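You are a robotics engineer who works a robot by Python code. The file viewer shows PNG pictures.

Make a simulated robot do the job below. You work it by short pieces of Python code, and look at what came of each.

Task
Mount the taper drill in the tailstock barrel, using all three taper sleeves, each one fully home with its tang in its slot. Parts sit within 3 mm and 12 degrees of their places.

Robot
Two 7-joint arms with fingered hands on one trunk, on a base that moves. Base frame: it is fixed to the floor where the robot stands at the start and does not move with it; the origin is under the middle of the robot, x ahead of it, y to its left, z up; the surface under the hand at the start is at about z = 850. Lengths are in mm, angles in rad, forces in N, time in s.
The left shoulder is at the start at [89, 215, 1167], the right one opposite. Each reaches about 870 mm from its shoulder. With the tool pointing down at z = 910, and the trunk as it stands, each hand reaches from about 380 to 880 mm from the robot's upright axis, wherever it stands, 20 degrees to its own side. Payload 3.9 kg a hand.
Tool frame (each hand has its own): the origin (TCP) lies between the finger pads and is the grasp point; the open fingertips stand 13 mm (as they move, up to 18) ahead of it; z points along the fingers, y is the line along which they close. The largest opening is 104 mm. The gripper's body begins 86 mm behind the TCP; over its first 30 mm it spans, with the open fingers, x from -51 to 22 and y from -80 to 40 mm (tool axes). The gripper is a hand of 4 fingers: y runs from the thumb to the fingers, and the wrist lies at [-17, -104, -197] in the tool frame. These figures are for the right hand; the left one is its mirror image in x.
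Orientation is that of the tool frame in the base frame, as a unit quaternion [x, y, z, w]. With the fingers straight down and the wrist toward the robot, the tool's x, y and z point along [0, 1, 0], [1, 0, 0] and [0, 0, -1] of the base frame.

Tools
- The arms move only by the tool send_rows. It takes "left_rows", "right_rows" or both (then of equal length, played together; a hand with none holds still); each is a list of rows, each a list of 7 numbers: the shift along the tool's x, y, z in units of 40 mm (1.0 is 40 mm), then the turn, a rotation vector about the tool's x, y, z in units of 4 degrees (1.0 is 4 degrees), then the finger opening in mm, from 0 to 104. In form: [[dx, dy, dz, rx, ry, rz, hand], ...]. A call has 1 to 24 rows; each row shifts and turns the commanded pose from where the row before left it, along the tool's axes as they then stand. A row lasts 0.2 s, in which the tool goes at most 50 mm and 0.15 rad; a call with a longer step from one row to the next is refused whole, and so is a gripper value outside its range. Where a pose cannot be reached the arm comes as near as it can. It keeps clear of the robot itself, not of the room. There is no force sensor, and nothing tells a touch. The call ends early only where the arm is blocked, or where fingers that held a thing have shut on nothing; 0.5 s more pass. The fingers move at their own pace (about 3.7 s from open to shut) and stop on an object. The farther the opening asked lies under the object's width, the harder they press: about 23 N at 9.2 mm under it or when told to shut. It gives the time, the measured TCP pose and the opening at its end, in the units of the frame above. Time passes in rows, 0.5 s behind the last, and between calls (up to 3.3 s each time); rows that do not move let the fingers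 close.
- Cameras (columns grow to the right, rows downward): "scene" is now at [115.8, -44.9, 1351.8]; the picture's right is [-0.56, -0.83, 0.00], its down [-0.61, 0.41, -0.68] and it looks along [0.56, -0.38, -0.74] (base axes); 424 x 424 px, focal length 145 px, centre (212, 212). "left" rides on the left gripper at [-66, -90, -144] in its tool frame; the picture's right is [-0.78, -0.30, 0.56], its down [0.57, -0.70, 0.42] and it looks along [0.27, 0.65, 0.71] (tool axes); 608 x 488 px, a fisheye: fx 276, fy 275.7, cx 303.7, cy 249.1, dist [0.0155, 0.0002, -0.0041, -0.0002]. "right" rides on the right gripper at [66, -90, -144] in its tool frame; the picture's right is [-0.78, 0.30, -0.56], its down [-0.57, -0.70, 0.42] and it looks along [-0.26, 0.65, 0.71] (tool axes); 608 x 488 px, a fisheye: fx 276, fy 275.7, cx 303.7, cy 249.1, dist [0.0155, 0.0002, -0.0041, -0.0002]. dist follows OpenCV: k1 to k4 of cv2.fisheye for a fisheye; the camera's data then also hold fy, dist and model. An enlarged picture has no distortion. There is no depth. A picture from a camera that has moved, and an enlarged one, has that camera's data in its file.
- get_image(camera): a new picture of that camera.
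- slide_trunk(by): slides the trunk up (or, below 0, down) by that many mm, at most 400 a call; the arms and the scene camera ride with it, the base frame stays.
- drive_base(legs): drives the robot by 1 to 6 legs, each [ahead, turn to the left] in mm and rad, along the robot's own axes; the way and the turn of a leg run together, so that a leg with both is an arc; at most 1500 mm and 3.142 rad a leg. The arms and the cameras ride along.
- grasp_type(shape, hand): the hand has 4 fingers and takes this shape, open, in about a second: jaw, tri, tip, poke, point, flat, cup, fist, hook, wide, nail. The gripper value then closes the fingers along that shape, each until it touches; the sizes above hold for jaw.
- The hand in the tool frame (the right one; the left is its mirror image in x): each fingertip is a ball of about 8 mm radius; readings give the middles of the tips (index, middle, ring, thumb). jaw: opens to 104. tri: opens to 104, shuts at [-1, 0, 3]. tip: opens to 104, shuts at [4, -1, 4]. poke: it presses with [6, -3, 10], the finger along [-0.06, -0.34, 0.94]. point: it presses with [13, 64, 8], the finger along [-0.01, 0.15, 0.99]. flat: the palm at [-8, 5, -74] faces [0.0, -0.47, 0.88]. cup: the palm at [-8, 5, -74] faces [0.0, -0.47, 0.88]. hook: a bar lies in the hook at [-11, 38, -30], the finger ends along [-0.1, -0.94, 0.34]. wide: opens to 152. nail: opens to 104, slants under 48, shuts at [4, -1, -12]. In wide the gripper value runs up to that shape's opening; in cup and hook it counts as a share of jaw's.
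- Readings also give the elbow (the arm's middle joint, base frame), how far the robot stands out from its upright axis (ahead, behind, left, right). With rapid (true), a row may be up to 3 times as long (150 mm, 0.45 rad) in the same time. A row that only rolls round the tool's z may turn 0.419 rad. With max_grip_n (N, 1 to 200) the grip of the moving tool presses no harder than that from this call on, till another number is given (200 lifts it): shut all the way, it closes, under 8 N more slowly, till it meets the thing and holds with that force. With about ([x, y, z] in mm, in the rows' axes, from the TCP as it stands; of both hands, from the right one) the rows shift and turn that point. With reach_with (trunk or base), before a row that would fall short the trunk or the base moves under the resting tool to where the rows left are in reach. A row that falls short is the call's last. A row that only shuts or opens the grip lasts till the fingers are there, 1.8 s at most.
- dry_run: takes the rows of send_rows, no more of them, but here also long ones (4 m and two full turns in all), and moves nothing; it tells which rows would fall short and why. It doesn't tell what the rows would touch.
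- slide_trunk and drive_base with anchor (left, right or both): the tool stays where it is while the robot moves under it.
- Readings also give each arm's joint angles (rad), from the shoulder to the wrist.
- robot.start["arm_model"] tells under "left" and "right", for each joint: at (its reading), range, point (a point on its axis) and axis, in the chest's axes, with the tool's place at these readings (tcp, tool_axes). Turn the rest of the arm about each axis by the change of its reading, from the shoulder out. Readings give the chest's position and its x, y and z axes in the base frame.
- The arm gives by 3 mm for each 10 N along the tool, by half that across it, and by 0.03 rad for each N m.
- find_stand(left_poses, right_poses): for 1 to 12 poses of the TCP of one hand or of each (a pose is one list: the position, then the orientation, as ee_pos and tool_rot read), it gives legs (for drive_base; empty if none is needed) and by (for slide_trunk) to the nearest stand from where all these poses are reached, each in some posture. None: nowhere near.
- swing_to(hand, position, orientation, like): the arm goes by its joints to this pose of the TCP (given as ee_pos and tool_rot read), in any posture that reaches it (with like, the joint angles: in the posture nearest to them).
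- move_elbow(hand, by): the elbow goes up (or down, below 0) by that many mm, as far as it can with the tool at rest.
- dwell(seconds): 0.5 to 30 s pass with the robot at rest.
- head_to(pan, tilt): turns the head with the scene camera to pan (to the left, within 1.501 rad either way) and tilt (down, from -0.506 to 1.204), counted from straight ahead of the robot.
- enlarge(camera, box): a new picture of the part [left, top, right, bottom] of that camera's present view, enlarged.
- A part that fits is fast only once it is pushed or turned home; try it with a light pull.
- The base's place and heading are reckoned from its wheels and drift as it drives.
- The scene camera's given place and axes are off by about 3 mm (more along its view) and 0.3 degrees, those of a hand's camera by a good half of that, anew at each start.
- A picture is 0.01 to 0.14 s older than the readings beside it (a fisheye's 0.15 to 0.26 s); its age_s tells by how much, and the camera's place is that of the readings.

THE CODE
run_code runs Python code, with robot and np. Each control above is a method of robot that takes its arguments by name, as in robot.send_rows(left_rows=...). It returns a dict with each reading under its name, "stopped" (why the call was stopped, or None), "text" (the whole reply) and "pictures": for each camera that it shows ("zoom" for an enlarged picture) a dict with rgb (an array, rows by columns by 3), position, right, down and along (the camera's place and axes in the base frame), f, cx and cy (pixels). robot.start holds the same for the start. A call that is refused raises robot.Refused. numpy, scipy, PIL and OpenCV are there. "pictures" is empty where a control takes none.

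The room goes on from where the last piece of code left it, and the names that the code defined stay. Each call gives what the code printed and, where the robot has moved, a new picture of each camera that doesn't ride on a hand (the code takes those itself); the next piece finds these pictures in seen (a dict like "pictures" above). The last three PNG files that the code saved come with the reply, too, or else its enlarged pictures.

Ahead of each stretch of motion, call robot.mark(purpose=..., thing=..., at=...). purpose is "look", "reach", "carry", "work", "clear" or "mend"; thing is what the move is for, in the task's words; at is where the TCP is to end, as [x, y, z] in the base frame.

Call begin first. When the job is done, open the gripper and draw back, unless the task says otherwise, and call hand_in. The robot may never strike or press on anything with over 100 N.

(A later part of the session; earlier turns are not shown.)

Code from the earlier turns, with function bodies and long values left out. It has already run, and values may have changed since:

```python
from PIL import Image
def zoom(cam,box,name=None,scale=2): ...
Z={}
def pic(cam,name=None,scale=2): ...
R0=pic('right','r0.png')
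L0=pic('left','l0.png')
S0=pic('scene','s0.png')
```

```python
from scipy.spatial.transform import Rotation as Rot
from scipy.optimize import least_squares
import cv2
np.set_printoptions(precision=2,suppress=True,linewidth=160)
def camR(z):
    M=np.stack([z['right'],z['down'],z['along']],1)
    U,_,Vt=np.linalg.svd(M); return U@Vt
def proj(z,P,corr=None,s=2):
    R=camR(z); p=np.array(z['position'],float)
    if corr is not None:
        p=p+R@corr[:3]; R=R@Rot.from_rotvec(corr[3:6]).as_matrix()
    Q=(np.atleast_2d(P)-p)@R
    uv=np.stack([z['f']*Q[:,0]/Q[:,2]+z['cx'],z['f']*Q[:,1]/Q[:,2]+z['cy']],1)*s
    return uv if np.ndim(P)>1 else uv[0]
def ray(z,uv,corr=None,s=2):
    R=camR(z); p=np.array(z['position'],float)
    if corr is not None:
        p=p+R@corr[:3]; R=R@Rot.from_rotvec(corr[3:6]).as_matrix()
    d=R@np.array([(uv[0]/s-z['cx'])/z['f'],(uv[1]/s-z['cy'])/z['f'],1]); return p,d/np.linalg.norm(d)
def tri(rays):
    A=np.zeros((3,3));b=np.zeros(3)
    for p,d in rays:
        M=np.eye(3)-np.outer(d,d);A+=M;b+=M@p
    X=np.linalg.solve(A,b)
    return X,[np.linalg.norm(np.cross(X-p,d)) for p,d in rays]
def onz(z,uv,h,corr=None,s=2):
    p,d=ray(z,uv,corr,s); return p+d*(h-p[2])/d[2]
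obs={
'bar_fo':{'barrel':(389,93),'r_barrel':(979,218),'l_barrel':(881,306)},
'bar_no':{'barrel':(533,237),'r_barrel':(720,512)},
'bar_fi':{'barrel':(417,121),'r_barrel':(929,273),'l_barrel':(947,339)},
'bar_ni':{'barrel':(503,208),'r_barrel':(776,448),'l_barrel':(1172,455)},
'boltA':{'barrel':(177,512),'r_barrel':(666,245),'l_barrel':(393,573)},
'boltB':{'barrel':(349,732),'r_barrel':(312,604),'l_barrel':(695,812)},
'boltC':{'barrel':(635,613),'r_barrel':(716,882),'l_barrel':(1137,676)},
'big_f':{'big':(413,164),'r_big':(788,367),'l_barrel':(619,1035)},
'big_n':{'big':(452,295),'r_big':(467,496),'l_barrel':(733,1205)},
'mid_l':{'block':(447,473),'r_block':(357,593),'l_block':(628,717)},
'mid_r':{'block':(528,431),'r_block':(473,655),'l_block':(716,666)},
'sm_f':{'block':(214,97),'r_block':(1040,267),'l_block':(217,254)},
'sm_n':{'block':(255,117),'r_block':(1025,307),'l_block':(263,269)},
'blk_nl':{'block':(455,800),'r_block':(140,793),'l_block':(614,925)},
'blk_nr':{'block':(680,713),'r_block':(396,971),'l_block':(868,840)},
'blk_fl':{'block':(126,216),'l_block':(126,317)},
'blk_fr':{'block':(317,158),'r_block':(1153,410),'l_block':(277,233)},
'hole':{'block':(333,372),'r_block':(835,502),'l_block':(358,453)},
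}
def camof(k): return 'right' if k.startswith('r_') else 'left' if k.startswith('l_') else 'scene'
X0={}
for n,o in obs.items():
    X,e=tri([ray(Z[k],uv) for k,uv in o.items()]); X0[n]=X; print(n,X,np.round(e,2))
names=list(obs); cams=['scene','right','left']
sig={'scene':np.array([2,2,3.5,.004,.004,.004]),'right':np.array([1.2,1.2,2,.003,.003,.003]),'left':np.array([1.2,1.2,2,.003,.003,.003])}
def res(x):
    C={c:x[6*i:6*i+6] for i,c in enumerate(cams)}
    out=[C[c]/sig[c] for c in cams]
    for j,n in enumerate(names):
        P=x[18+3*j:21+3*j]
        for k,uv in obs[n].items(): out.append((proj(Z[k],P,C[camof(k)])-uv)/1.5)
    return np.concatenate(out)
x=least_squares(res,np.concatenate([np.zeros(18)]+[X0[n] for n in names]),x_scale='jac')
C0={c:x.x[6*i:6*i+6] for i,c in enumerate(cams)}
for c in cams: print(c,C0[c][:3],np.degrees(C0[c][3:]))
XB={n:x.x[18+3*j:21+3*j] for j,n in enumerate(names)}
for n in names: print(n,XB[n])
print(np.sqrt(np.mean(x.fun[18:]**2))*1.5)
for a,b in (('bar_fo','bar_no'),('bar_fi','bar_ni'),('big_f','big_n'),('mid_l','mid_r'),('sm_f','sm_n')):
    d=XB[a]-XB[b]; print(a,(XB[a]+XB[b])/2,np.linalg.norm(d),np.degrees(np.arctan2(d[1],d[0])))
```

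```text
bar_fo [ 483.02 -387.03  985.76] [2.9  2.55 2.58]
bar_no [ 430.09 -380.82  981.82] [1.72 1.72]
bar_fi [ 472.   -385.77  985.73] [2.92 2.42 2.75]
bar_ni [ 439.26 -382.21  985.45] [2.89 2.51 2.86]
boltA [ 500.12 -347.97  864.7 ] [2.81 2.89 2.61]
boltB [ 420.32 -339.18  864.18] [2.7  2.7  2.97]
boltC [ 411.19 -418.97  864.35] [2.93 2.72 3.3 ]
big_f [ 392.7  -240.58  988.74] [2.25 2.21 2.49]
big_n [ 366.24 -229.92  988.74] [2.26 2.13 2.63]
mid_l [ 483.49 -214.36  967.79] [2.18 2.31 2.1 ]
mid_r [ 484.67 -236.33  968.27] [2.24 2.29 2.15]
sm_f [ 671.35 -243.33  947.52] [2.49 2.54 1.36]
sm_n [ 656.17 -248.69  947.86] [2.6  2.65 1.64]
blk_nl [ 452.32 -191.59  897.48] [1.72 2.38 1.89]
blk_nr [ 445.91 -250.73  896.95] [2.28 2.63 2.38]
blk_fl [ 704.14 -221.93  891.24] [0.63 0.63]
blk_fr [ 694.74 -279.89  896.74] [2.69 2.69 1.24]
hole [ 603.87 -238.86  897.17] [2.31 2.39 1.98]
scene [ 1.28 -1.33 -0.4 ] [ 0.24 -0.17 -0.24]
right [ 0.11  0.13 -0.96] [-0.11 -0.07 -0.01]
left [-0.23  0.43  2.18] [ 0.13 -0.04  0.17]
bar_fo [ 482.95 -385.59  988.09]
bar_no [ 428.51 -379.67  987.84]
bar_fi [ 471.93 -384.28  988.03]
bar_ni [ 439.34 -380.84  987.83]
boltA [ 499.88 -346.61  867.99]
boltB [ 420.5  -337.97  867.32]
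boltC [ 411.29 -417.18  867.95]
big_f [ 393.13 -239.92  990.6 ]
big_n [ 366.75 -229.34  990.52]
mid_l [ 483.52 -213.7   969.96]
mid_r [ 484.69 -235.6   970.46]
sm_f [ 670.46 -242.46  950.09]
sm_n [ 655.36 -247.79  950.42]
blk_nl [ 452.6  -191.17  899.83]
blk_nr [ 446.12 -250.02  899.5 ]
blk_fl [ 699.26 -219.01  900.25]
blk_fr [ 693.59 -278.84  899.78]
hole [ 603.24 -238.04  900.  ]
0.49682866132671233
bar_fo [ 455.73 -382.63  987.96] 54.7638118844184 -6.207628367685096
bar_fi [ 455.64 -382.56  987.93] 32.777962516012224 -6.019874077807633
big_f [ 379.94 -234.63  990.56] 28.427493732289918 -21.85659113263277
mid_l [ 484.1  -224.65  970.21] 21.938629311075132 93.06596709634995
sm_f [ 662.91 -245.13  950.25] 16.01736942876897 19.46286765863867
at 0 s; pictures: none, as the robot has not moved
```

```python
Z['drill']=zoom('scene',[176,178,206,208])
Z['r_drill']=zoom('right',[115,175,173,233])
Z['l_drill']=zoom('left',[472,227,524,279])
Z['mid']=zoom('scene',[183,195,211,223])
Z['r_mid']=zoom('right',[92,213,136,257])
Z['l_mid']=zoom('left',[500,275,538,313])
Z['sm']=zoom('scene',[172,176,194,198])
Z['r_sm']=zoom('right',[163,164,203,204])
Z['l_sm']=zoom('left',[442,194,482,234])
def strip(zs,name,size=608):
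    ims=[np.array(Image.fromarray(z['rgb'] if isinstance(z,dict) else z).resize((size,size),Image.LANCZOS)) for z in zs]
    Image.fromarray(np.concatenate(ims,1)).save(name)
for i,n in enumerate(('drill','mid','sm')):
    strip([Z[n],Z['r_'+n],Z['l_'+n]],f'z{i}.png')
    print([ (Z[k]['f'],Z[k]['rgb'].shape) for k in (n,'r_'+n,'l_'+n)])
```

```text
[(2047.2, (424, 424, 3)), (1898.3, (608, 608, 3)), (1879.2, (608, 608, 3))]
[(2193.4, (424, 424, 3)), (2264.2, (608, 608, 3)), (2093.4, (608, 608, 3))]
[(2317.6, (424, 424, 3)), (2268.1, (608, 608, 3)), (2268.1, (608, 608, 3))]
at 0 s; pictures: z0.png, z1.png, z2.png
```

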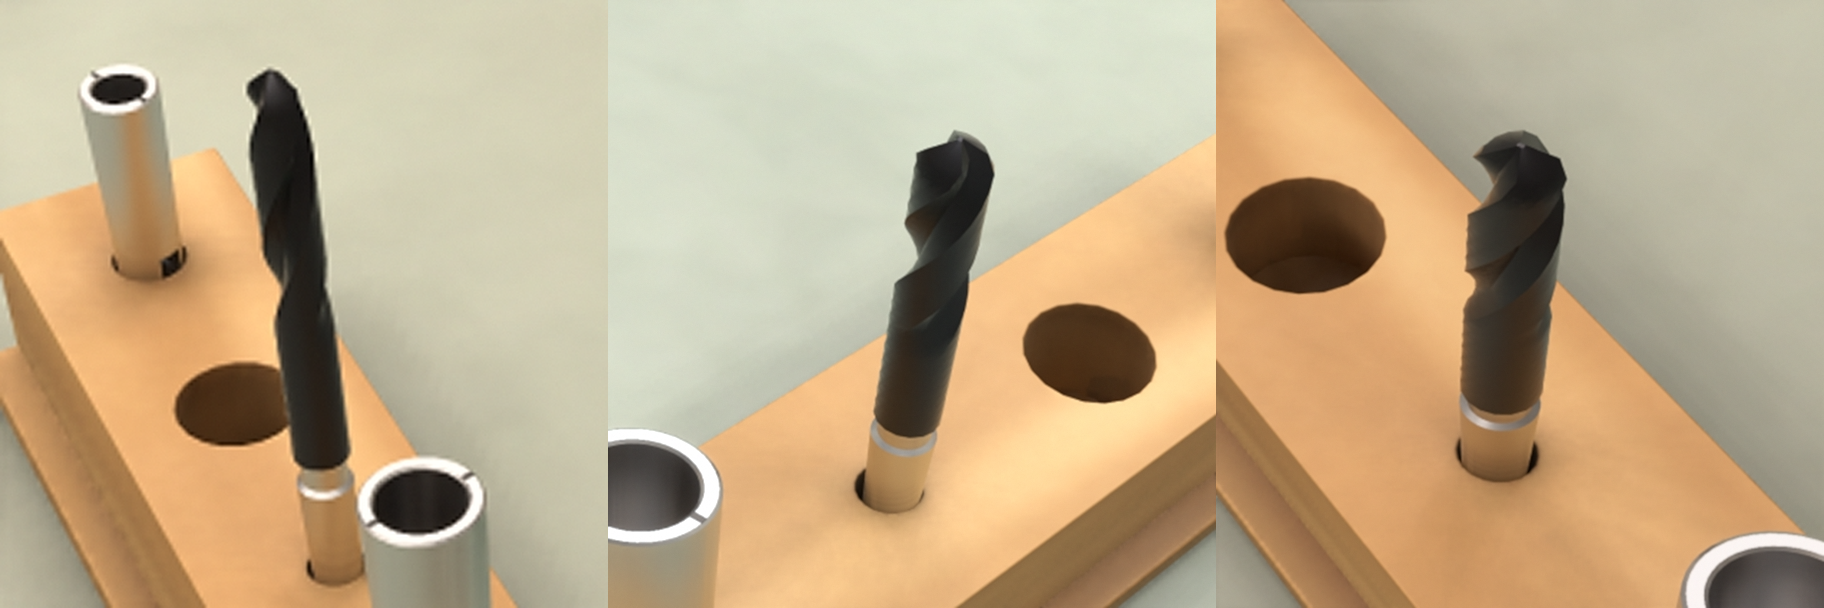

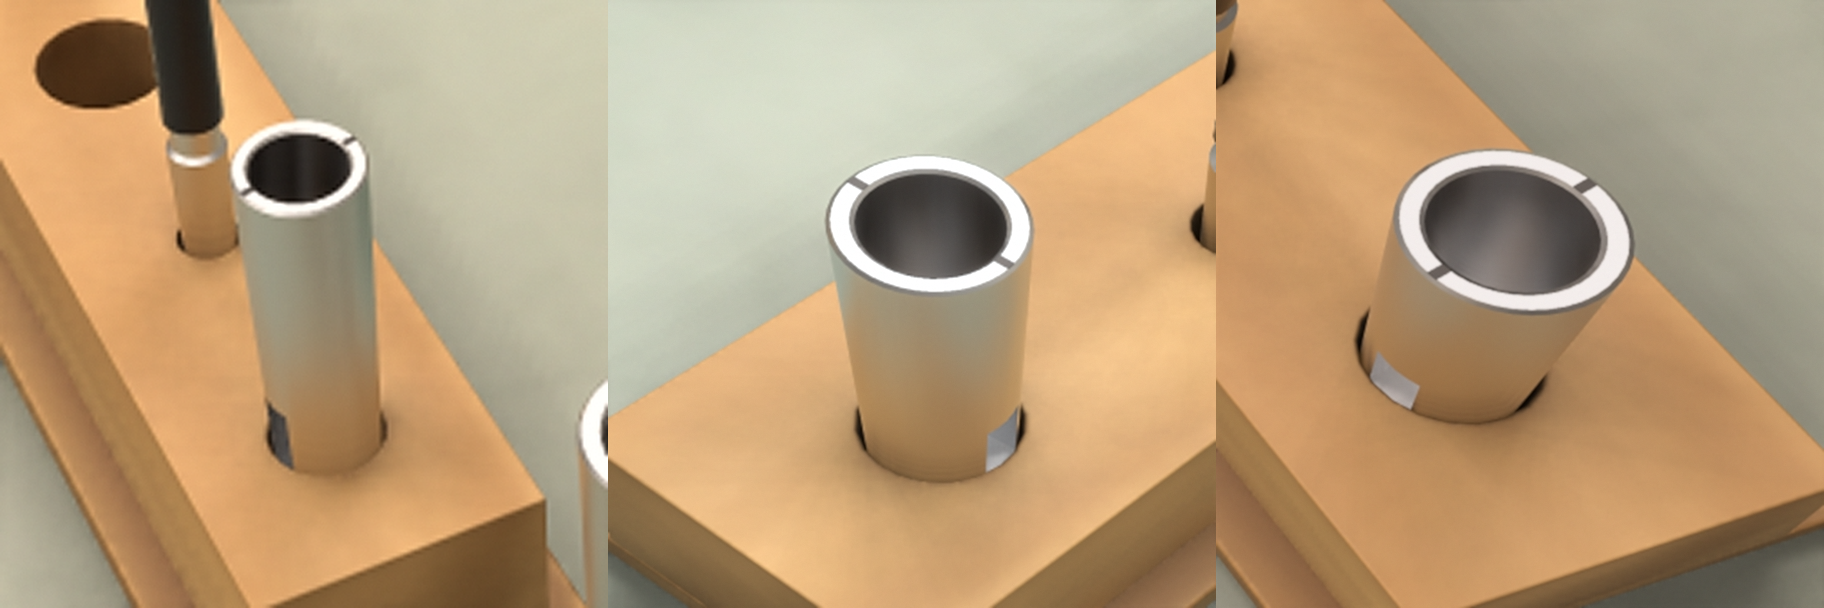

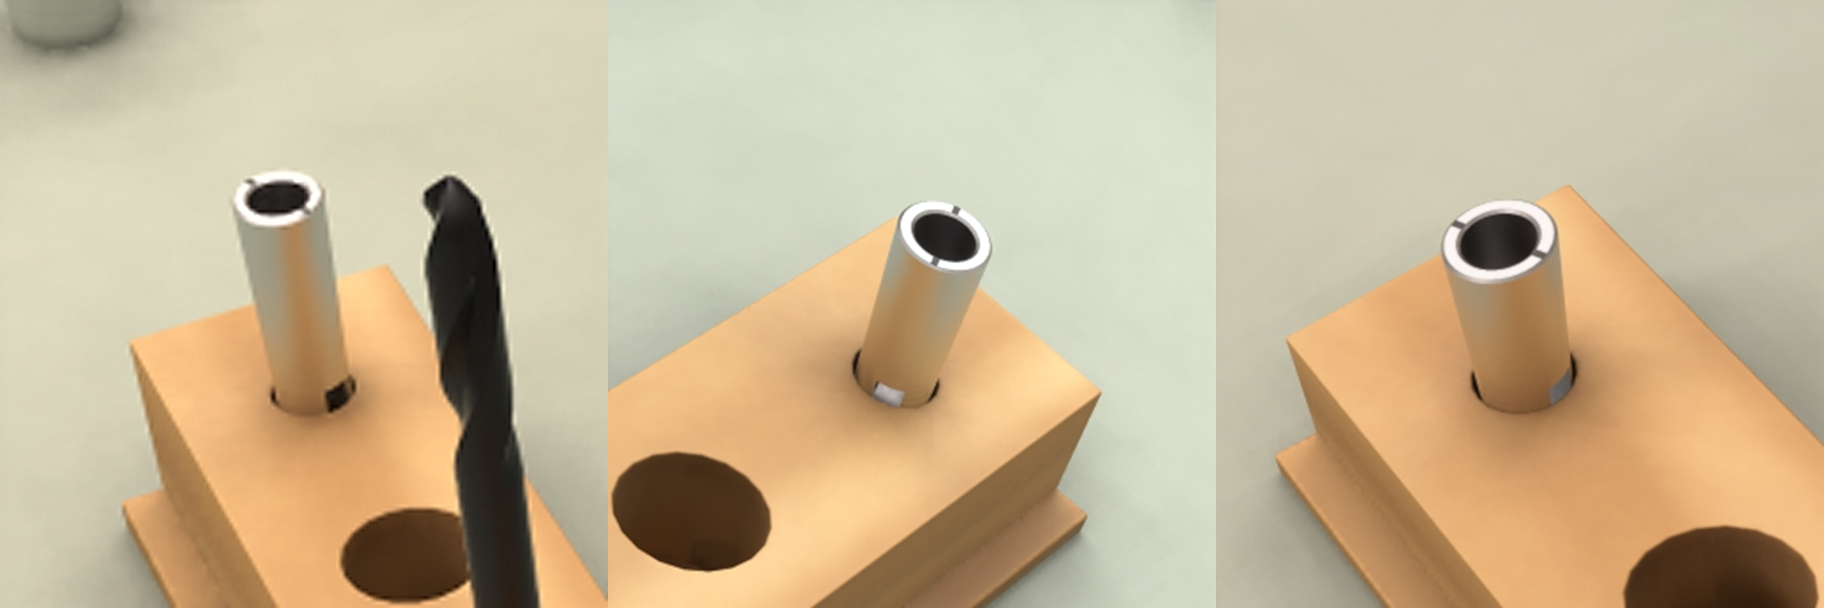

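```python
def tri3(n,a,b,c):
    rs=[]
    if a: rs.append(ray(Z[n],a,C0['scene'],608/424))
    if b: rs.append(ray(Z['r_'+n],(b[0]-608,b[1]),C0['right'],1))
    if c: rs.append(ray(Z['l_'+n],(c[0]-1216,c[1]),C0['left'],1))
    return tri(rs)
print('tip',tri3('drill',(269,70),(957,138),(1522,146)))
print('shank top',tri3('drill',(326,484),(904,434),(1500,407)))
hd=(XB['blk_fl']+XB['blk_fr']-XB['blk_nl']-XB['blk_nr']); hd/=np.linalg.norm(hd)
for k in (-2,-1,0,1): print(k,XB['hole']+hd*60*k)
# part models: s measured from top downward
PART={'big':dict(L=140,rt=16.2,k=0.05194/2,ri=11.9,tl=16,tw=11.9,tr=12.25),
      'mid':dict(L=112,rt=12.36,k=0.0502/2,ri=8.9,tl=13,tw=7.9,tr=9.25),
      'sm':dict(L=92,rt=9.31,k=0.04995/2,ri=6.03,tl=10,tw=6.3,tr=6.75),
      'shank':dict(L=65.5,rt=6.12,k=0.04988/2,ri=5,tl=8.5,tw=5.2,tr=4.35),
      'barrel':dict(L=126,rt=28,k=0,ri=15.63,tl=0,tw=0,tr=0)}
def frame(a,yaw):
    a=np.array(a,float);a/=np.linalg.norm(a)
    e=np.array([np.cos(yaw),np.sin(yaw),0]); e-=a*(e@a); e/=np.linalg.norm(e)
    return np.stack([e,np.cross(a,e),a],1)
def curves(part,top,F,campos):
    m=PART[part]; t=np.linspace(0,2*np.pi,60); out=[]
    e,g,a=F.T
    def circ(s,r): return top-a*s+r*(np.outer(np.cos(t),e)+np.outer(np.sin(t),g))
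    sb=m['L']-m['tl']; rb=m['rt']-m['k']*sb
    out+= [circ(0,m['rt']),circ(0,m['ri']),circ(sb,rb)]
    v=campos-top; v-=a*(v@a); D=np.linalg.norm(v); v/=D; w=np.cross(a,v)
    for sg in (1,-1):
        c=m['rt']/D; n=v*c+sg*w*np.sqrt(max(0,1-c*c))
        out.append(np.array([top+n*m['rt'],top-a*sb+n*rb]))
        out.append(np.array([top+sg*e*m['ri'],top+sg*e*m['rt']]))
    if m['tl']:
        hw=m['tw']/2; hl=m.get('hl',np.sqrt(m['tr']**2-hw**2))
        cs=[e*i*hl+g*j*hw for i,j in ((1,1),(1,-1),(-1,-1),(-1,1),(1,1))]
        out.append(np.array([top-a*m['L']+c for c in cs]))
        for c in cs[:4]: out.append(np.array([top-a*m['L']+c,top-a*sb+c]))
    return out
def overlay(z,items,corr=None,size=900,dots=True):
    s=size/z['rgb'].shape[1]
    im=np.array(Image.fromarray(z['rgb']).resize((size,int(round(z['rgb'].shape[0]*s))),Image.LANCZOS))
    for it in items:
        cs=curves(it[0],it[1],it[2],z['position']) if isinstance(it,tuple) else [it]
        for c in cs:
            uv=proj(z,c,corr,s)-0.5
            if dots:
                L=np.r_[0,np.cumsum(np.linalg.norm(np.diff(uv,axis=0),axis=1))]
                q=np.linspace(0,L[-1],max(2,min(600,int(L[-1]/9))))
                for u,v in zip(np.interp(q,L,uv[:,0]),np.interp(q,L,uv[:,1])):
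                    if abs(u)<1e4 and abs(v)<1e4: cv2.circle(im,(int(u*16),int(v*16)),14,(255,0,0),-1,cv2.LINE_AA,4)
            else: cv2.polylines(im,[(uv*16).astype(np.int32)],False,(255,0,0),1,cv2.LINE_AA,4)
    return im
up=np.array([0,0,1.])
W={'barrel':(np.array([455.7,-382.6,988.0]),frame(up,np.radians(-6.2))),
   'big':(np.array([379.94,-234.63,990.4]),frame(up,np.radians(-21.9))),
   'mid':(np.array([484.1,-224.65,970.2]),frame(up,np.radians(93.1))),
   'sm':(np.array([662.9,-245.1,950.2]),frame(up,np.radians(19.5)))}
items=[(k,)+v for k,v in W.items()]
strip([overlay(Z[k],items,C0[camof(k)]) for k in ('big','r_big')],'z0.png',900)
strip([overlay(Z[k],items,C0[camof(k)]) for k in ('barrel','r_barrel')],'z1.png',900)
strip([overlay(Z[k],items,C0[camof(k)]) for k in ('r_mid','l_sm')],'z2.png',900)
```

```text
tip (array([ 546.77, -232.83, 1027.63]), [np.float64(0.053740733124623866), np.float64(0.03621984274324961), np.float64(0.02957501221638451)])
shank top (array([ 544.63, -231.85,  923.33]), [np.float64(0.09100775122435639), np.float64(0.4521608320916703), np.float64(0.4772713209678522)])
-2 [ 484.02 -224.37  899.83]
-1 [ 543.63 -231.21  899.91]
0 [ 603.24 -238.04  900.  ]
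1 [ 662.85 -244.88  900.08]
at 0 s; pictures: z0.png, z1.png, z2.png
```

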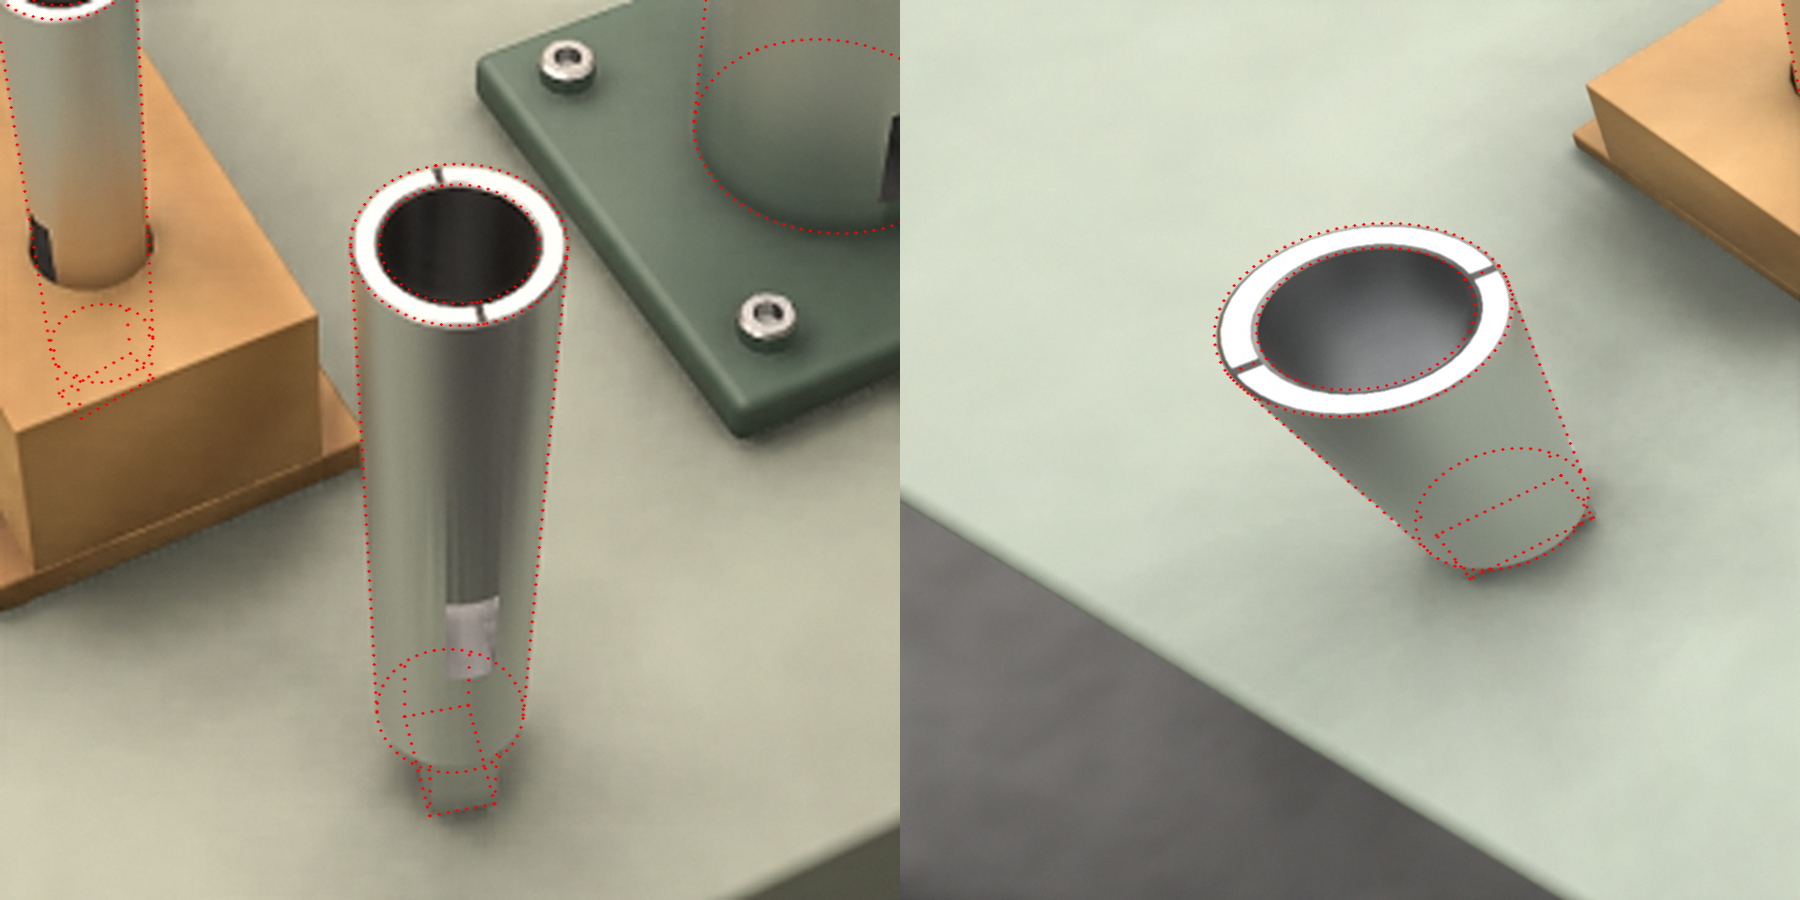

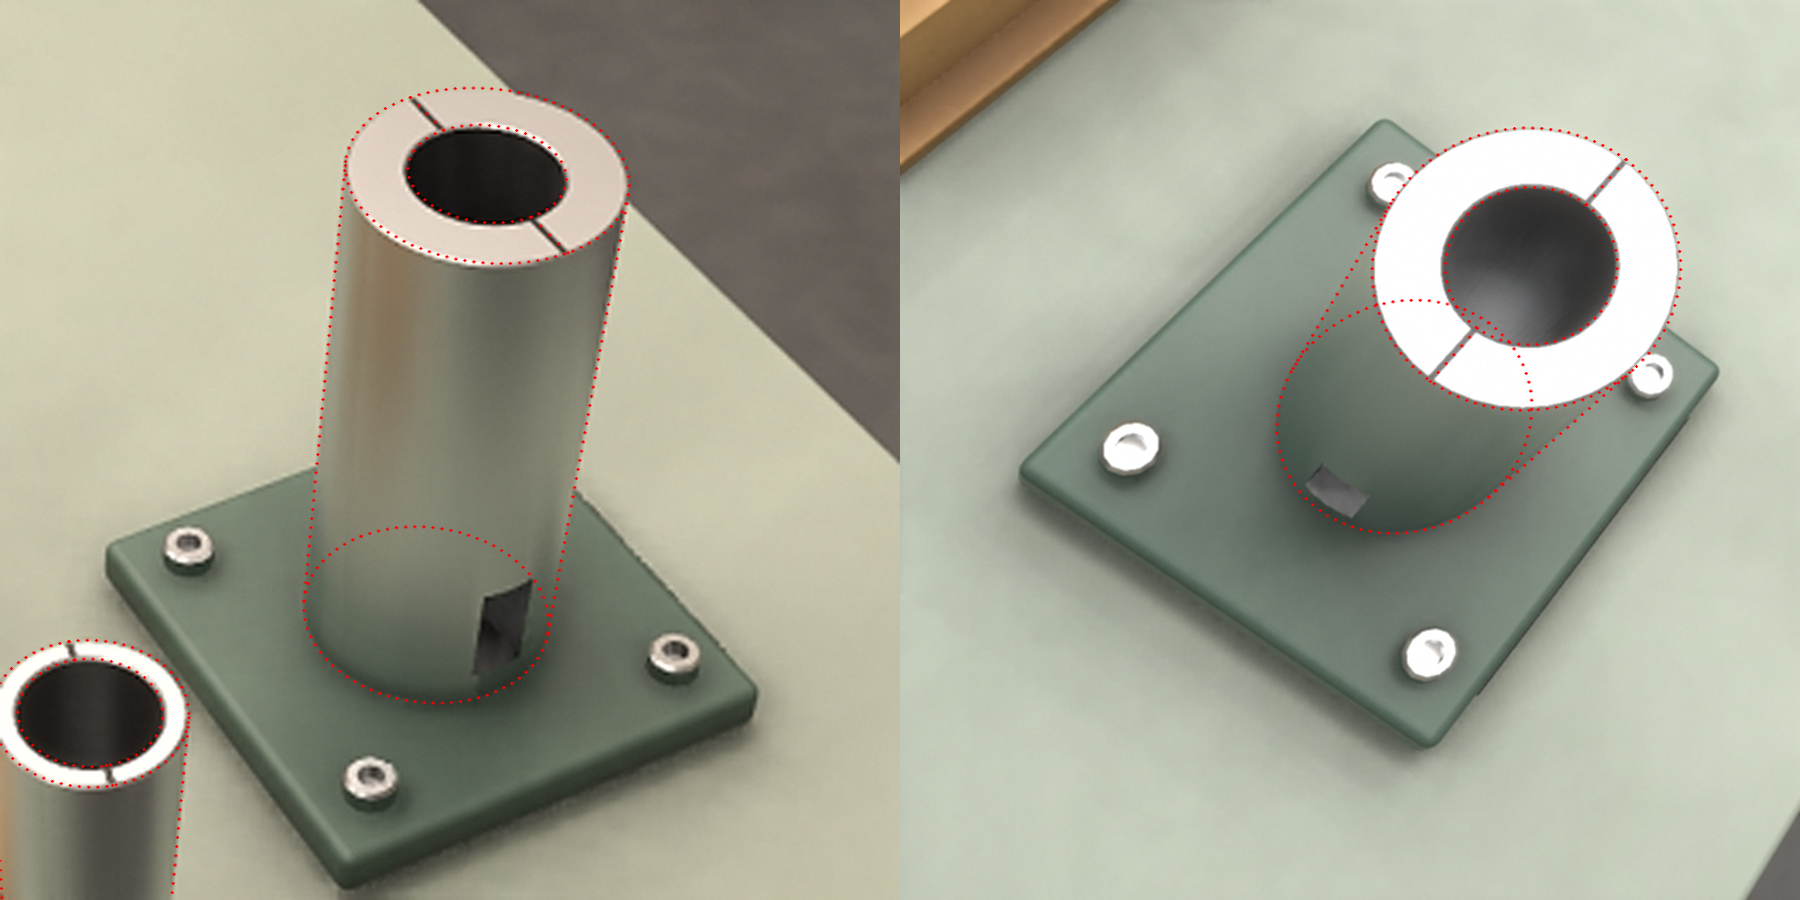

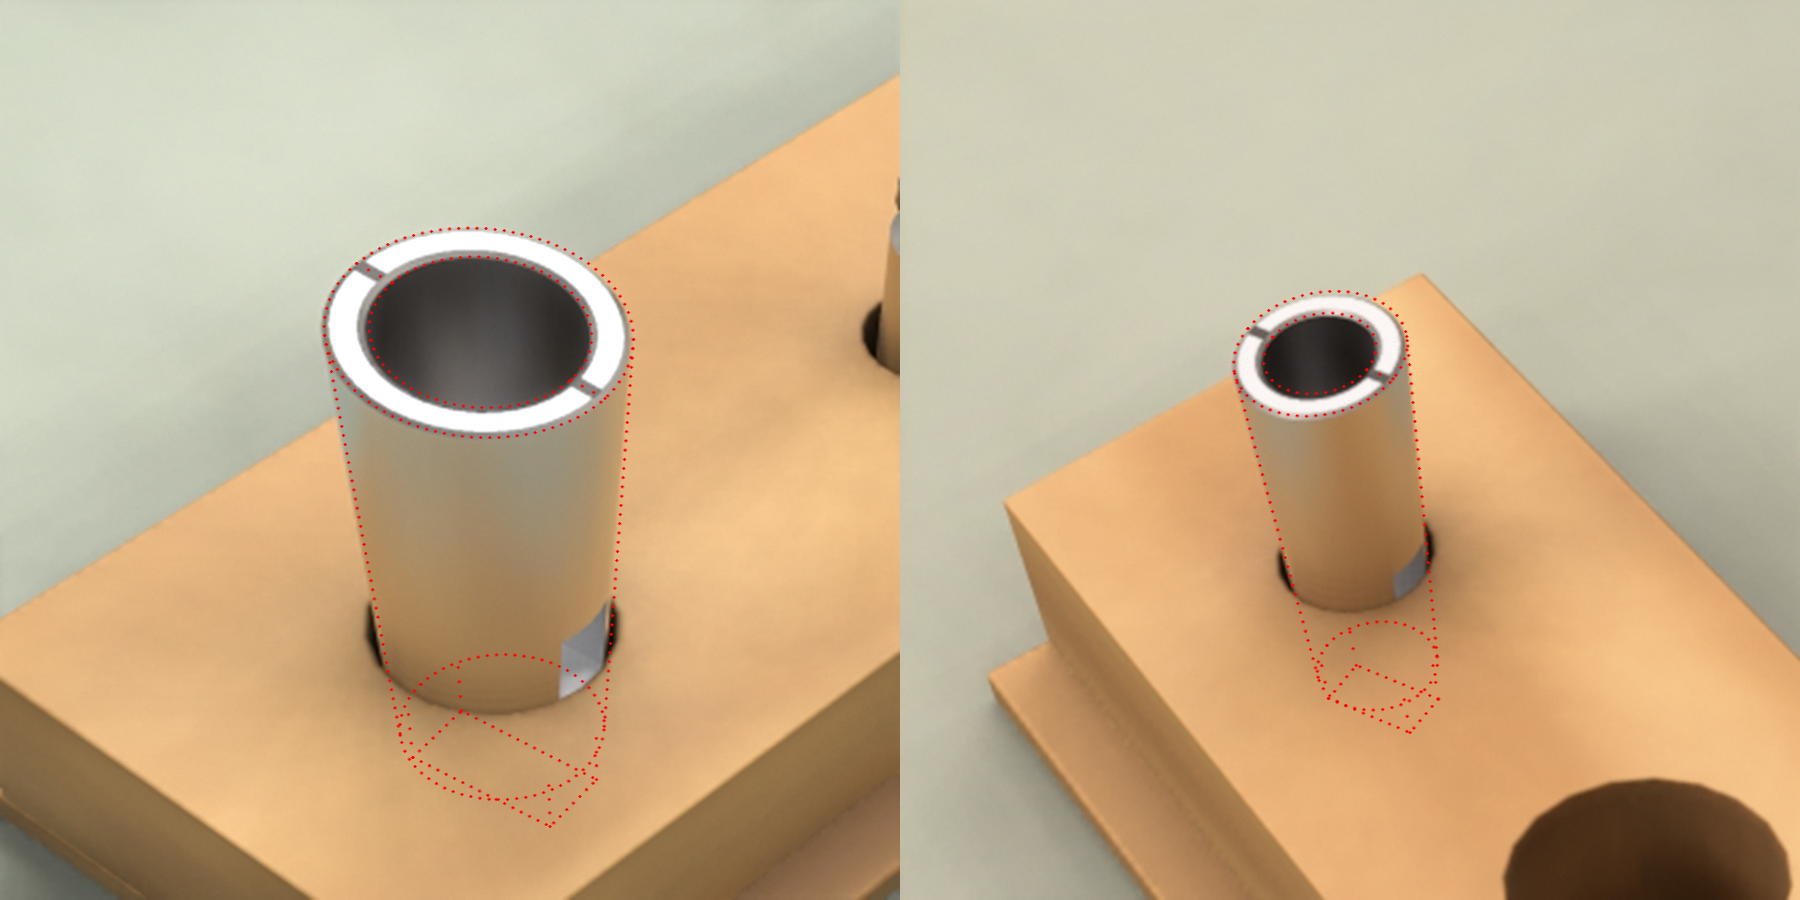

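```python
AM=robot.start['arm_model']
def fk(q,side='right'):
    m=AM[side]; R=np.eye(3); t=np.zeros(3); pts=[]
    for i in range(7):
        p=np.array(m['point'][i]); a=np.array(m['axis'][i]); a=a/np.linalg.norm(a)
        pts.append(R@p+t)
        Ri=Rot.from_rotvec(a*(q[i]-m['at'][i])).as_matrix()
        t=R@(p-Ri@p)+t; R=R@Ri
    return R@np.array(m['tcp'])+t, R@np.array(m['tool_axes']).T, np.array(pts)
def Rdown(psi):
    c,s=np.cos(np.radians(psi)),np.sin(np.radians(psi))
    return np.array([[-s,c,0],[c,s,0],[0,0,-1.]]).T
rng=np.array(AM['right']['range'])
def ik(p,R,q0,cz=1140.3):
    def r(q):
        P,Q,_=fk(q)
        return np.r_[(P+[0,0,cz]-p),200*Rot.from_matrix(Q@R.T).as_rotvec(),0.5*(q-q0)]
    s=least_squares(r,np.clip(q0,rng[:,0]+1e-3,rng[:,1]-1e-3),bounds=(rng[:,0],rng[:,1]))
    return s.x,np.linalg.norm(s.fun[:6])
seq=[((380,-235,985),-10),((380,-235,1140),-10),((456,-383,1140),6),((456,-383,1005),6),
((484,-225,1060),-65),((484,-225,965),-65),((484,-225,1080),-60),((456,-383,1135),16),((456,-383,1022),16),
((663,-245,1080),25),((663,-245,945),25),((456,-383,1130),0),((456,-383,1040),0),((547,-233,1000),0),((456,-383,1205),-45),((456,-383,1205),45)]
for dz in (0,150):
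    q=np.array(robot.start['right_joint angles']); print('dz',dz)
    for p,psi in seq:
        q,e=ik(np.array(p,float),Rdown(psi),q,1140.3+dz); print(p,psi,q,round(e,2),fk(q)[2][3]+[0,0,1140+dz])
for uv in ((549,659),(613,700)): print(onz(Z['r_barrel'],uv,868,C0['right']))
Z['hand']=zoom('scene',[238,55,328,145],'z0.png')
```

```text
dz 0
(380, -235, 985) -10 [-1.15  1.98  1.26  2.51  1.39 -1.22  1.32] 57.71 [ 109.98 -486.04 1251.23]
(380, -235, 1140) -10 [-0.88  1.85  1.58  2.51  1.75 -1.52  1.23] 13.66 [  72.42 -492.78 1247.98]
(456, -383, 1140) 6 [-0.96  1.68  1.4   2.16  1.74 -1.26  0.44] 0.0 [  35.14 -502.5  1216.07]
(456, -383, 1005) 6 [-1.12  1.61  1.12  2.33  1.43 -0.91  0.53] 0.0 [  13.31 -502.74 1204.39]
(484, -225, 1060) -65 [-0.89  2.46  1.2   2.2   1.63 -1.69  2.29] 0.0 [ 202.37 -404.76 1316.43]
(484, -225, 965) -65 [-1.04  2.53  1.08  2.25  1.45 -1.53  2.45] 0.0 [ 228.86 -397.47 1297.3 ]
(484, -225, 1080) -60 [-0.87  2.41  1.23  2.2   1.61 -1.69  2.19] 0.0 [ 192.99 -412.45 1315.88]
(456, -383, 1135) 16 [-0.73  1.66  1.19  2.12  1.82 -1.28  0.23] 0.0 [  42.39 -506.51 1200.03]
(456, -383, 1022) 16 [-0.86  1.57  0.99  2.27  1.61 -1.01  0.25] 0.0 [  18.43 -507.29 1180.82]
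(663, -245, 1080) 25 [-1.15  2.53  1.28  1.47  2.   -0.85  0.12] 0.0 [ 236.34 -399.93 1284.31]
(663, -245, 945) 25 [-1.15  2.57  0.94  1.65  1.88 -0.41  0.28] 13.84 [ 244.16 -397.2  1276.6 ]
(456, -383, 1130) 0 [-1.01  1.68  1.41  2.21  1.65 -1.25  0.58] 0.0 [  31.94 -502.01 1217.11]
(456, -383, 1040) 0 [-1.12  1.62  1.23  2.33  1.45 -1.02  0.65] 0.0 [  15.03 -502.16 1208.51]
(547, -233, 1000) 0 [-1.15  2.21  1.15  2.19  1.22 -0.89  1.2 ] 0.0 [ 167.98 -459.46 1266.54]
(456, -383, 1205) -45 [-0.87  1.93  1.45  2.1   1.51 -1.77  1.39] 0.0 [  93.02 -486.34 1258.73]
(456, -383, 1205) 45 [-0.83  1.87  1.4   1.73  2.26 -1.45 -0.38] 0.0 [  78.99 -492.73 1246.74]
dz 150
(380, -235, 985) -10 [-0.46 -0.33 -0.3   2.51 -0.42 -1.46 -0.04] 0.04 [ -14.74 -117.24 1031.8 ]
(380, -235, 1140) -10 [ 0.21 -0.4  -0.18  2.51 -0.74 -2.01 -0.17] 27.7 [ 147.38 -101.55 1036.71]
(456, -383, 1140) 6 [ 1.23 -0.33  1.2   2.15 -0.65 -2.01 -1.17] 0.01 [ 328.55 -100.65 1188.23]
(456, -383, 1005) 6 [ 0.6  -0.4   0.93  2.18 -0.18 -1.81 -0.94] 0.01 [ 230.44 -115.43 1067.79]
(484, -225, 1060) -65 [ 0.26 -0.4  -0.11  1.97 -1.06 -1.87  0.85] 0.0 [ 160.4  -102.12 1040.4 ]
(484, -225, 965) -65 [ 0.05 -0.39 -0.15  1.88 -0.99 -1.66  1.03] 0.0 [ 110.68 -109.23 1025.58]
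(484, -225, 1080) -60 [ 0.3  -0.39 -0.11  2.02 -1.03 -1.89  0.74] 0.0 [ 169.28 -104.89 1042.17]
(456, -383, 1135) 16 [ 0.23  0.44  0.48  2.3   0.78 -2.01 -0.13] 0.01 [ 164.78 -355.6  1048.37]
(456, -383, 1022) 16 [-0.02  0.31  0.39  2.25  0.64 -1.71 -0.3 ] 0.0 [  92.67 -321.74 1017.74]
(663, -245, 1080) 25 [ 0.64  0.3   0.05  1.63  0.5  -1.62 -0.2 ] 0.0 [ 279.18 -286.42 1090.39]
(663, -245, 945) 25 [ 0.47  0.24 -0.    1.49  0.46 -1.32 -0.3 ] 0.0 [ 237.25 -278.54 1054.92]
(456, -383, 1130) 0 [ 0.23  0.35  0.41  2.35  0.49 -2.01  0.02] 0.0 [ 167.21 -330.02 1036.88]
(456, -383, 1040) 0 [ 0.01  0.24  0.34  2.31  0.39 -1.74 -0.07] 0.0 [ 101.71 -301.73 1012.12]
(547, -233, 1000) 0 [ 0.16  0.11 -0.1   2.07  0.02 -1.57  0.18] 0.0 [ 148.41 -247.89 1010.72]
(456, -383, 1205) -45 [ 0.85 -0.19  0.54  2.15 -0.87 -2.01 -0.1 ] 0.0 [ 298.36 -148.92 1112.68]
(456, -383, 1205) 45 [ 1.95 -0.01  1.82  1.78 -1.27 -2.01 -2.02] 0.01 [ 356.14 -128.42 1392.11]
[ 429.51 -373.43  868.  ]
[ 428.52 -385.97  868.  ]
at 0 s; pictures: z0.png
```

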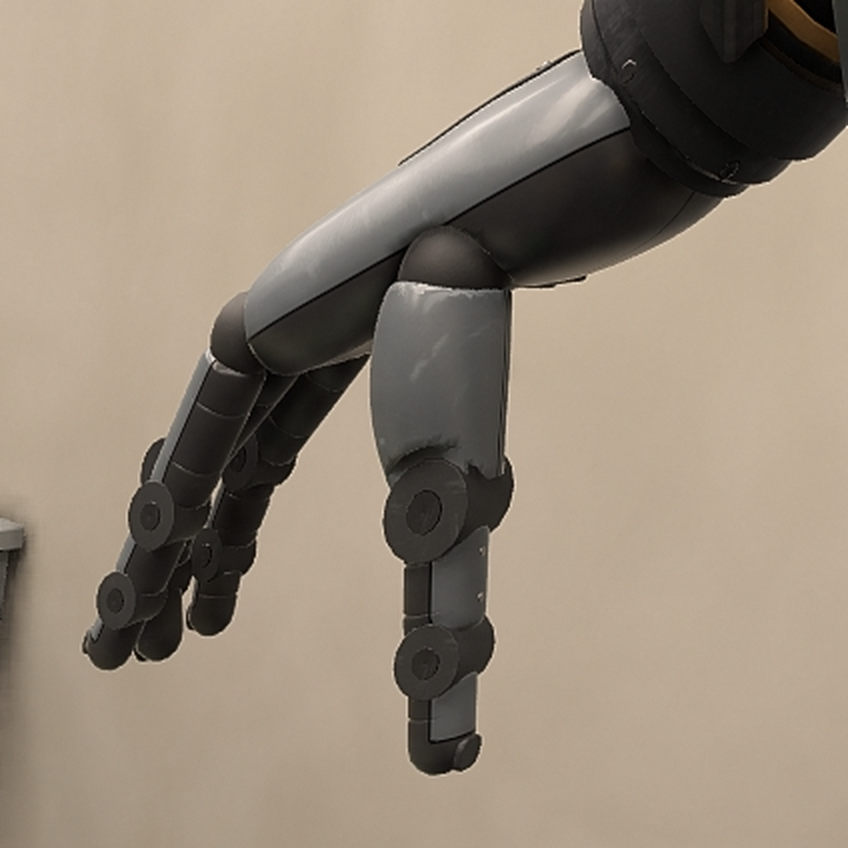

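```python
mid_q=rng.mean(1); half=(rng[:,1]-rng[:,0])/2
def ikc(p,R,q0,cz):
    def r(q):
        P,Q,_=fk(q)
        return np.r_[(P+[0,0,cz]-p),200*Rot.from_matrix(Q@R.T).as_rotvec(),3*((q-mid_q)/half)**5]
    s=least_squares(r,np.clip(q0,rng[:,0]+1e-3,rng[:,1]-1e-3),bounds=(rng[:,0],rng[:,1]),max_nfev=60)
    return s.x,np.linalg.norm(s.fun[:6])
for dz in (150,250,330):
    q=np.array(robot.start['right_joint angles']); print('dz',dz)
    for p,psi in seq:
        q,e=ikc(np.array(p,float),Rdown(psi),q,1140.3+dz); print(p,psi,q,round(e,2),'margin',round(np.min(half-abs(q-mid_q)),2),fk(q)[2][3]+[0,0,1140+dz])
poses=[list(map(float,p))+list(map(float,Rot.from_matrix(Rdown(psi)).as_quat())) for p,psi in seq]
r=robot.find_stand(right_poses=[poses[i] for i in (0,1,2,3,5,6,7,9,10,13,14,15)]); print(r['text'][-400:])
```

```text
dz 150
(380, -235, 985) -10 [-0.45 -0.29 -0.3   2.51 -0.41 -1.47 -0.01] 0.77 margin 0.0 [ -16.34 -127.52 1028.33]
(380, -235, 1140) -10 [ 0.21 -0.4  -0.18  2.51 -0.74 -2.01 -0.17] 27.7 margin 0.0 [ 147.38 -101.55 1036.71]
(456, -383, 1140) 6 [ 2.18 -0.1   2.15  2.07 -1.26 -1.37 -1.65] 0.03 margin 0.3 [ 321.44  -83.64 1432.94]
(456, -383, 1005) 6 [ 1.87 -0.14  2.26  2.04 -0.89 -1.35 -1.8 ] 0.04 margin 0.26 [ 354.05  -98.04 1343.54]
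(484, -225, 1060) -65 [ 2.26 -0.4   2.57  1.79 -1.88 -0.96  0.34] 96.69 margin 0.0 [ 279.94   -8.64 1392.94]
(484, -225, 965) -65 [ 2.02 -0.4   2.57  1.7  -1.69 -0.83  0.27] 102.42 margin 0.0 [ 307.5   -24.65 1341.19]
(484, -225, 1080) -60 [ 2.33 -0.4   2.57  1.85 -1.81 -0.95  0.17] 92.43 margin 0.0 [ 269.75   -4.47 1406.41]
(456, -383, 1135) 16 [ 2.13 -0.05  2.14  2.01 -1.26 -1.48 -1.8 ] 0.01 margin 0.35 [ 332.51 -100.32 1427.32]
(456, -383, 1022) 16 [ 1.86 -0.1   2.21  2.   -0.96 -1.47 -1.9 ] 0.02 margin 0.3 [ 358.52 -109.35 1345.96]
(663, -245, 1080) 25 [ 1.95 -0.23  2.21  1.37 -1.13 -1.2  -1.32] 0.05 margin 0.17 [ 338.19  -70.62 1357.15]
(663, -245, 945) 25 [ 1.69 -0.24  2.22  1.25 -0.94 -1.05 -1.43] 0.06 margin 0.16 [ 350.67  -89.59 1286.77]
(456, -383, 1130) 0 [ 2.2  -0.13  2.19  2.1  -1.23 -1.29 -1.58] 0.04 margin 0.27 [ 317.23  -75.94 1432.47]
(456, -383, 1040) 0 [ 2.   -0.15  2.27  2.09 -0.98 -1.27 -1.7 ] 0.04 margin 0.26 [ 343.02  -86.85 1376.77]
(547, -233, 1000) 0 [ 2.15 -0.4   2.57  1.88 -0.97 -0.92 -1.34] 13.21 margin 0.0 [ 294.19  -15.74 1370.  ]
(456, -383, 1205) -45 [ 2.55 -0.3   2.41  2.12 -1.8  -0.76 -0.4 ] 0.13 margin 0.1 [ 237.85  -12.64 1468.54]
(456, -383, 1205) 45 [ 2.29  0.17  2.18  1.76 -1.61 -1.66 -2.07] 0.02 margin 0.34 [ 314.4  -147.65 1489.21]
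dz 250
(380, -235, 985) -10 [-0.55  0.22 -0.36  2.32 -0.25 -1.16  0.48] 0.03 margin 0.19 [ -67.4  -266.52 1135.08]
(380, -235, 1140) -10 [-0.2  -0.4  -0.25  2.51 -0.56 -1.72 -0.1 ] 15.11 margin 0.0 [  50.88 -103.25 1125.94]
(456, -383, 1140) 6 [-0.16  0.61  0.29  2.32  0.72 -1.53  0.1 ] 0.04 margin 0.19 [  52.34 -395.62 1157.04]
(456, -383, 1005) 6 [-0.31  0.58  0.08  2.12  0.58 -1.13  0.04] 0.01 margin 0.4 [   7.84 -381.17 1153.86]
(484, -225, 1060) -65 [ 0.07 -0.14 -0.28  1.9  -0.79 -1.81  1.17] 0.05 margin 0.2 [ 116.52 -172.47 1107.49]
(484, -225, 965) -65 [-0.02 -0.02 -0.36  1.74 -0.67 -1.65  1.41] 0.02 margin 0.36 [  92.91 -207.36 1100.79]
(484, -225, 1080) -60 [ 0.07 -0.14 -0.28  1.96 -0.77 -1.81  1.06] 0.06 margin 0.2 [ 118.77 -172.67 1107.81]
(456, -383, 1135) 16 [-0.32  0.99  0.28  2.29  1.05 -1.22  0.1 ] 0.04 margin 0.23 [  22.02 -468.66 1241.96]
(456, -383, 1022) 16 [-0.31  0.72  0.11  2.13  0.8  -1.11 -0.09] 0.01 margin 0.39 [  11.11 -415.51 1180.01]
(663, -245, 1080) 25 [ 0.57  0.83 -0.53  1.62  0.92 -1.07  0.13] 0.01 margin 0.9 [ 241.61 -409.17 1239.53]
(663, -245, 945) 25 [ 0.52  0.69 -0.65  1.34  0.85 -0.79  0.03] 0.0 margin 1.09 [ 237.24 -377.26 1203.75]
(456, -383, 1130) 0 [-0.33  0.98  0.2   2.34  0.78 -1.24  0.46] 0.04 margin 0.17 [  18.01 -465.04 1237.33]
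(456, -383, 1040) 0 [-0.3   0.61  0.09  2.2   0.52 -1.21  0.21] 0.01 margin 0.31 [  10.01 -389.66 1159.24]
(547, -233, 1000) 0 [ 0.13  0.75 -0.53  1.96  0.27 -1.14  0.77] 0.01 margin 0.55 [ 131.54 -406.49 1172.82]
(456, -383, 1205) -45 [-0.58  1.79  0.41  2.42  0.95 -1.35  1.74] 0.09 margin 0.09 [  75.63 -505.27 1456.08]
(456, -383, 1205) 45 [-0.32  1.36  0.46  2.12  1.75 -1.2  -0.43] 0.01 margin 0.39 [  48.49 -508.8  1342.37]
dz 330
(380, -235, 985) -10 [-0.27  0.94 -0.78  2.11 -0.26 -0.98  1.37] 0.01 margin 0.4 [  19.82 -443.27 1286.8 ]
(380, -235, 1140) -10 [-0.49 -0.03 -0.32  2.49 -0.3  -1.41  0.22] 0.12 margin 0.02 [ -42.61 -199.2  1201.47]
(456, -383, 1140) 6 [-0.29  0.66  0.15  2.22  0.65 -1.25  0.11] 0.01 margin 0.29 [  14.66 -401.54 1247.17]
(456, -383, 1005) 6 [-0.29  0.45  0.03  1.92  0.5  -0.98 -0.09] 0.0 margin 0.59 [   9.63 -347.8  1214.26]
(484, -225, 1060) -65 [-0.01 -0.04 -0.35  1.77 -0.68 -1.67  1.37] 0.03 margin 0.34 [  94.86 -201.99 1181.28]
(484, -225, 965) -65 [-0.01  0.08 -0.44  1.53 -0.58 -1.51  1.62] 0.01 margin 0.48 [  94.27 -233.99 1180.68]
(484, -225, 1080) -60 [-0.02 -0.03 -0.35  1.84 -0.67 -1.67  1.26] 0.03 margin 0.34 [  91.96 -203.72 1180.94]
(456, -383, 1135) 16 [-0.32  0.81  0.15  2.19  0.86 -1.14 -0.02] 0.01 margin 0.33 [  12.81 -433.23 1277.26]
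(456, -383, 1022) 16 [-0.29  0.55  0.05  1.94  0.71 -1.01 -0.25] 0.0 margin 0.57 [  13.32 -375.14 1228.68]
(663, -245, 1080) 25 [ 0.49  0.67 -0.49  1.46  0.8  -0.97  0.02] 0.01 margin 1.03 [ 231.79 -377.79 1279.84]
(663, -245, 945) 25 [ 0.54  0.53 -0.67  1.04  0.88 -0.63 -0.13] 0.0 margin 0.94 [ 248.17 -337.62 1265.58]
(456, -383, 1130) 0 [-0.3   0.65  0.1   2.22  0.54 -1.22  0.24] 0.01 margin 0.3 [  10.71 -397.79 1245.15]
(456, -383, 1040) 0 [-0.31  0.45  0.04  2.02  0.41 -1.06  0.08] 0.0 margin 0.49 [   6.18 -348.66 1215.46]
(547, -233, 1000) 0 [ 0.04  0.5  -0.46  1.74  0.11 -0.99  0.6 ] 0.01 margin 0.77 [ 108.85 -348.25 1210.66]
(456, -383, 1205) -45 [-0.16  1.33 -0.18  2.37  0.53 -1.52  1.59] 0.05 margin 0.14 [  71.32 -503.33 1394.18]
(456, -383, 1205) 45 [-0.3   1.25  0.27  2.1   1.59 -1.11 -0.5 ] 0.01 margin 0.41 [  42.85 -499.88 1386.13]
legs: []
by: 0.0
at 0 s; pictures: scene
```

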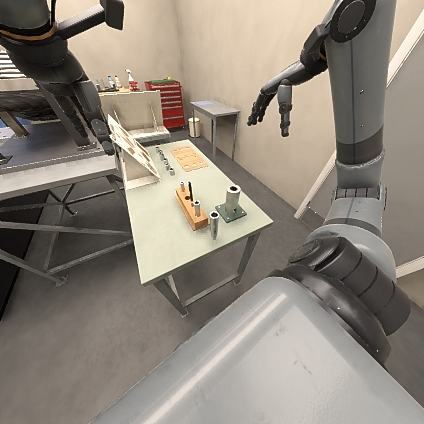

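```python
import time
seq2=[((380,-235,985),-10),((390,-255,1060),-10),((456,-383,1140),6),((456,-383,1005),6),
((484,-225,1060),-60),((484,-225,965),-60),((456,-383,1135),20),
((663,-245,945),25),((547,-233,1000),0),((456,-383,1205),-40),((456,-383,1205),45)]
t0=time.time()
for back,dz in ((100,100),(100,200),(160,0),(160,120),(160,220),(220,120)):
    out=[]
    for p,psi in seq2:
        q,e=ikc(np.array(p,float)+[back,0,0],Rdown(psi),np.array([0.1,1.1,0.1,2.,0.8,-1.3,0.5]),1140.3+dz)
        mg=half-abs(q-mid_q)
        out.append(f"{np.min(mg):.2f}(j{np.argmin(mg)+1},{q[1]:.1f})"+('!' if e>1 else ''))
    print(back,dz,' '.join(out))
print(time.time()-t0)
```

```text
100 100 0.20(j4,0.0) 0.06(j4,1.2) 0.47(j4,1.7) 0.47(j4,1.4) 0.47(j6,1.2) 0.47(j6,1.1) 0.55(j4,1.6) 1.02(j4,0.8) 0.66(j4,1.1) 0.41(j4,1.7) 0.64(j6,1.6)
100 200 0.33(j4,0.2) 0.21(j4,0.5) 0.45(j4,1.5) 0.59(j4,1.1) 0.45(j6,1.1) 0.31(j6,0.8) 0.53(j4,1.5) 0.73(j4,0.6) 0.79(j4,0.9) 0.36(j4,1.7) 0.72(j4,1.5)
160 0 0.19(j4,1.4) 0.25(j4,1.6) 0.74(j6,1.6) 0.67(j4,1.5) 0.46(j6,1.1) 0.44(j6,1.0) 0.75(j6,1.6) 0.33(j4,0.5)! 0.82(j6,1.1) 0.49(j6,1.5) 0.52(j6,1.4)
160 120 0.29(j4,1.1) 0.25(j4,1.3) 0.67(j4,1.5) 0.71(j4,1.2) 0.41(j6,1.0) 0.44(j6,0.9) 0.75(j4,1.4) 0.33(j4,0.4)! 0.94(j6,1.0) 0.49(j6,1.5) 0.67(j6,1.5)
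160 220 0.48(j4,1.0) 0.37(j4,1.1) 0.68(j4,1.3) 0.84(j4,1.1) 0.40(j6,0.9) 0.43(j6,0.7) 0.75(j4,1.3) 0.33(j4,0.4)! 1.09(j6,0.8) 0.57(j6,1.4) 0.78(j6,1.4)
220 120 0.50(j4,1.1) 0.47(j4,1.3) 0.87(j6,1.3) 0.96(j4,1.1) 0.47(j6,0.9) 0.47(j6,0.7) 0.86(j6,1.3) 0.33(j4,0.4)! 1.06(j6,0.8) 0.50(j6,1.3) 0.64(j6,1.3)
4.031599760055542
at 0 s; pictures: none, as the robot has not moved
```

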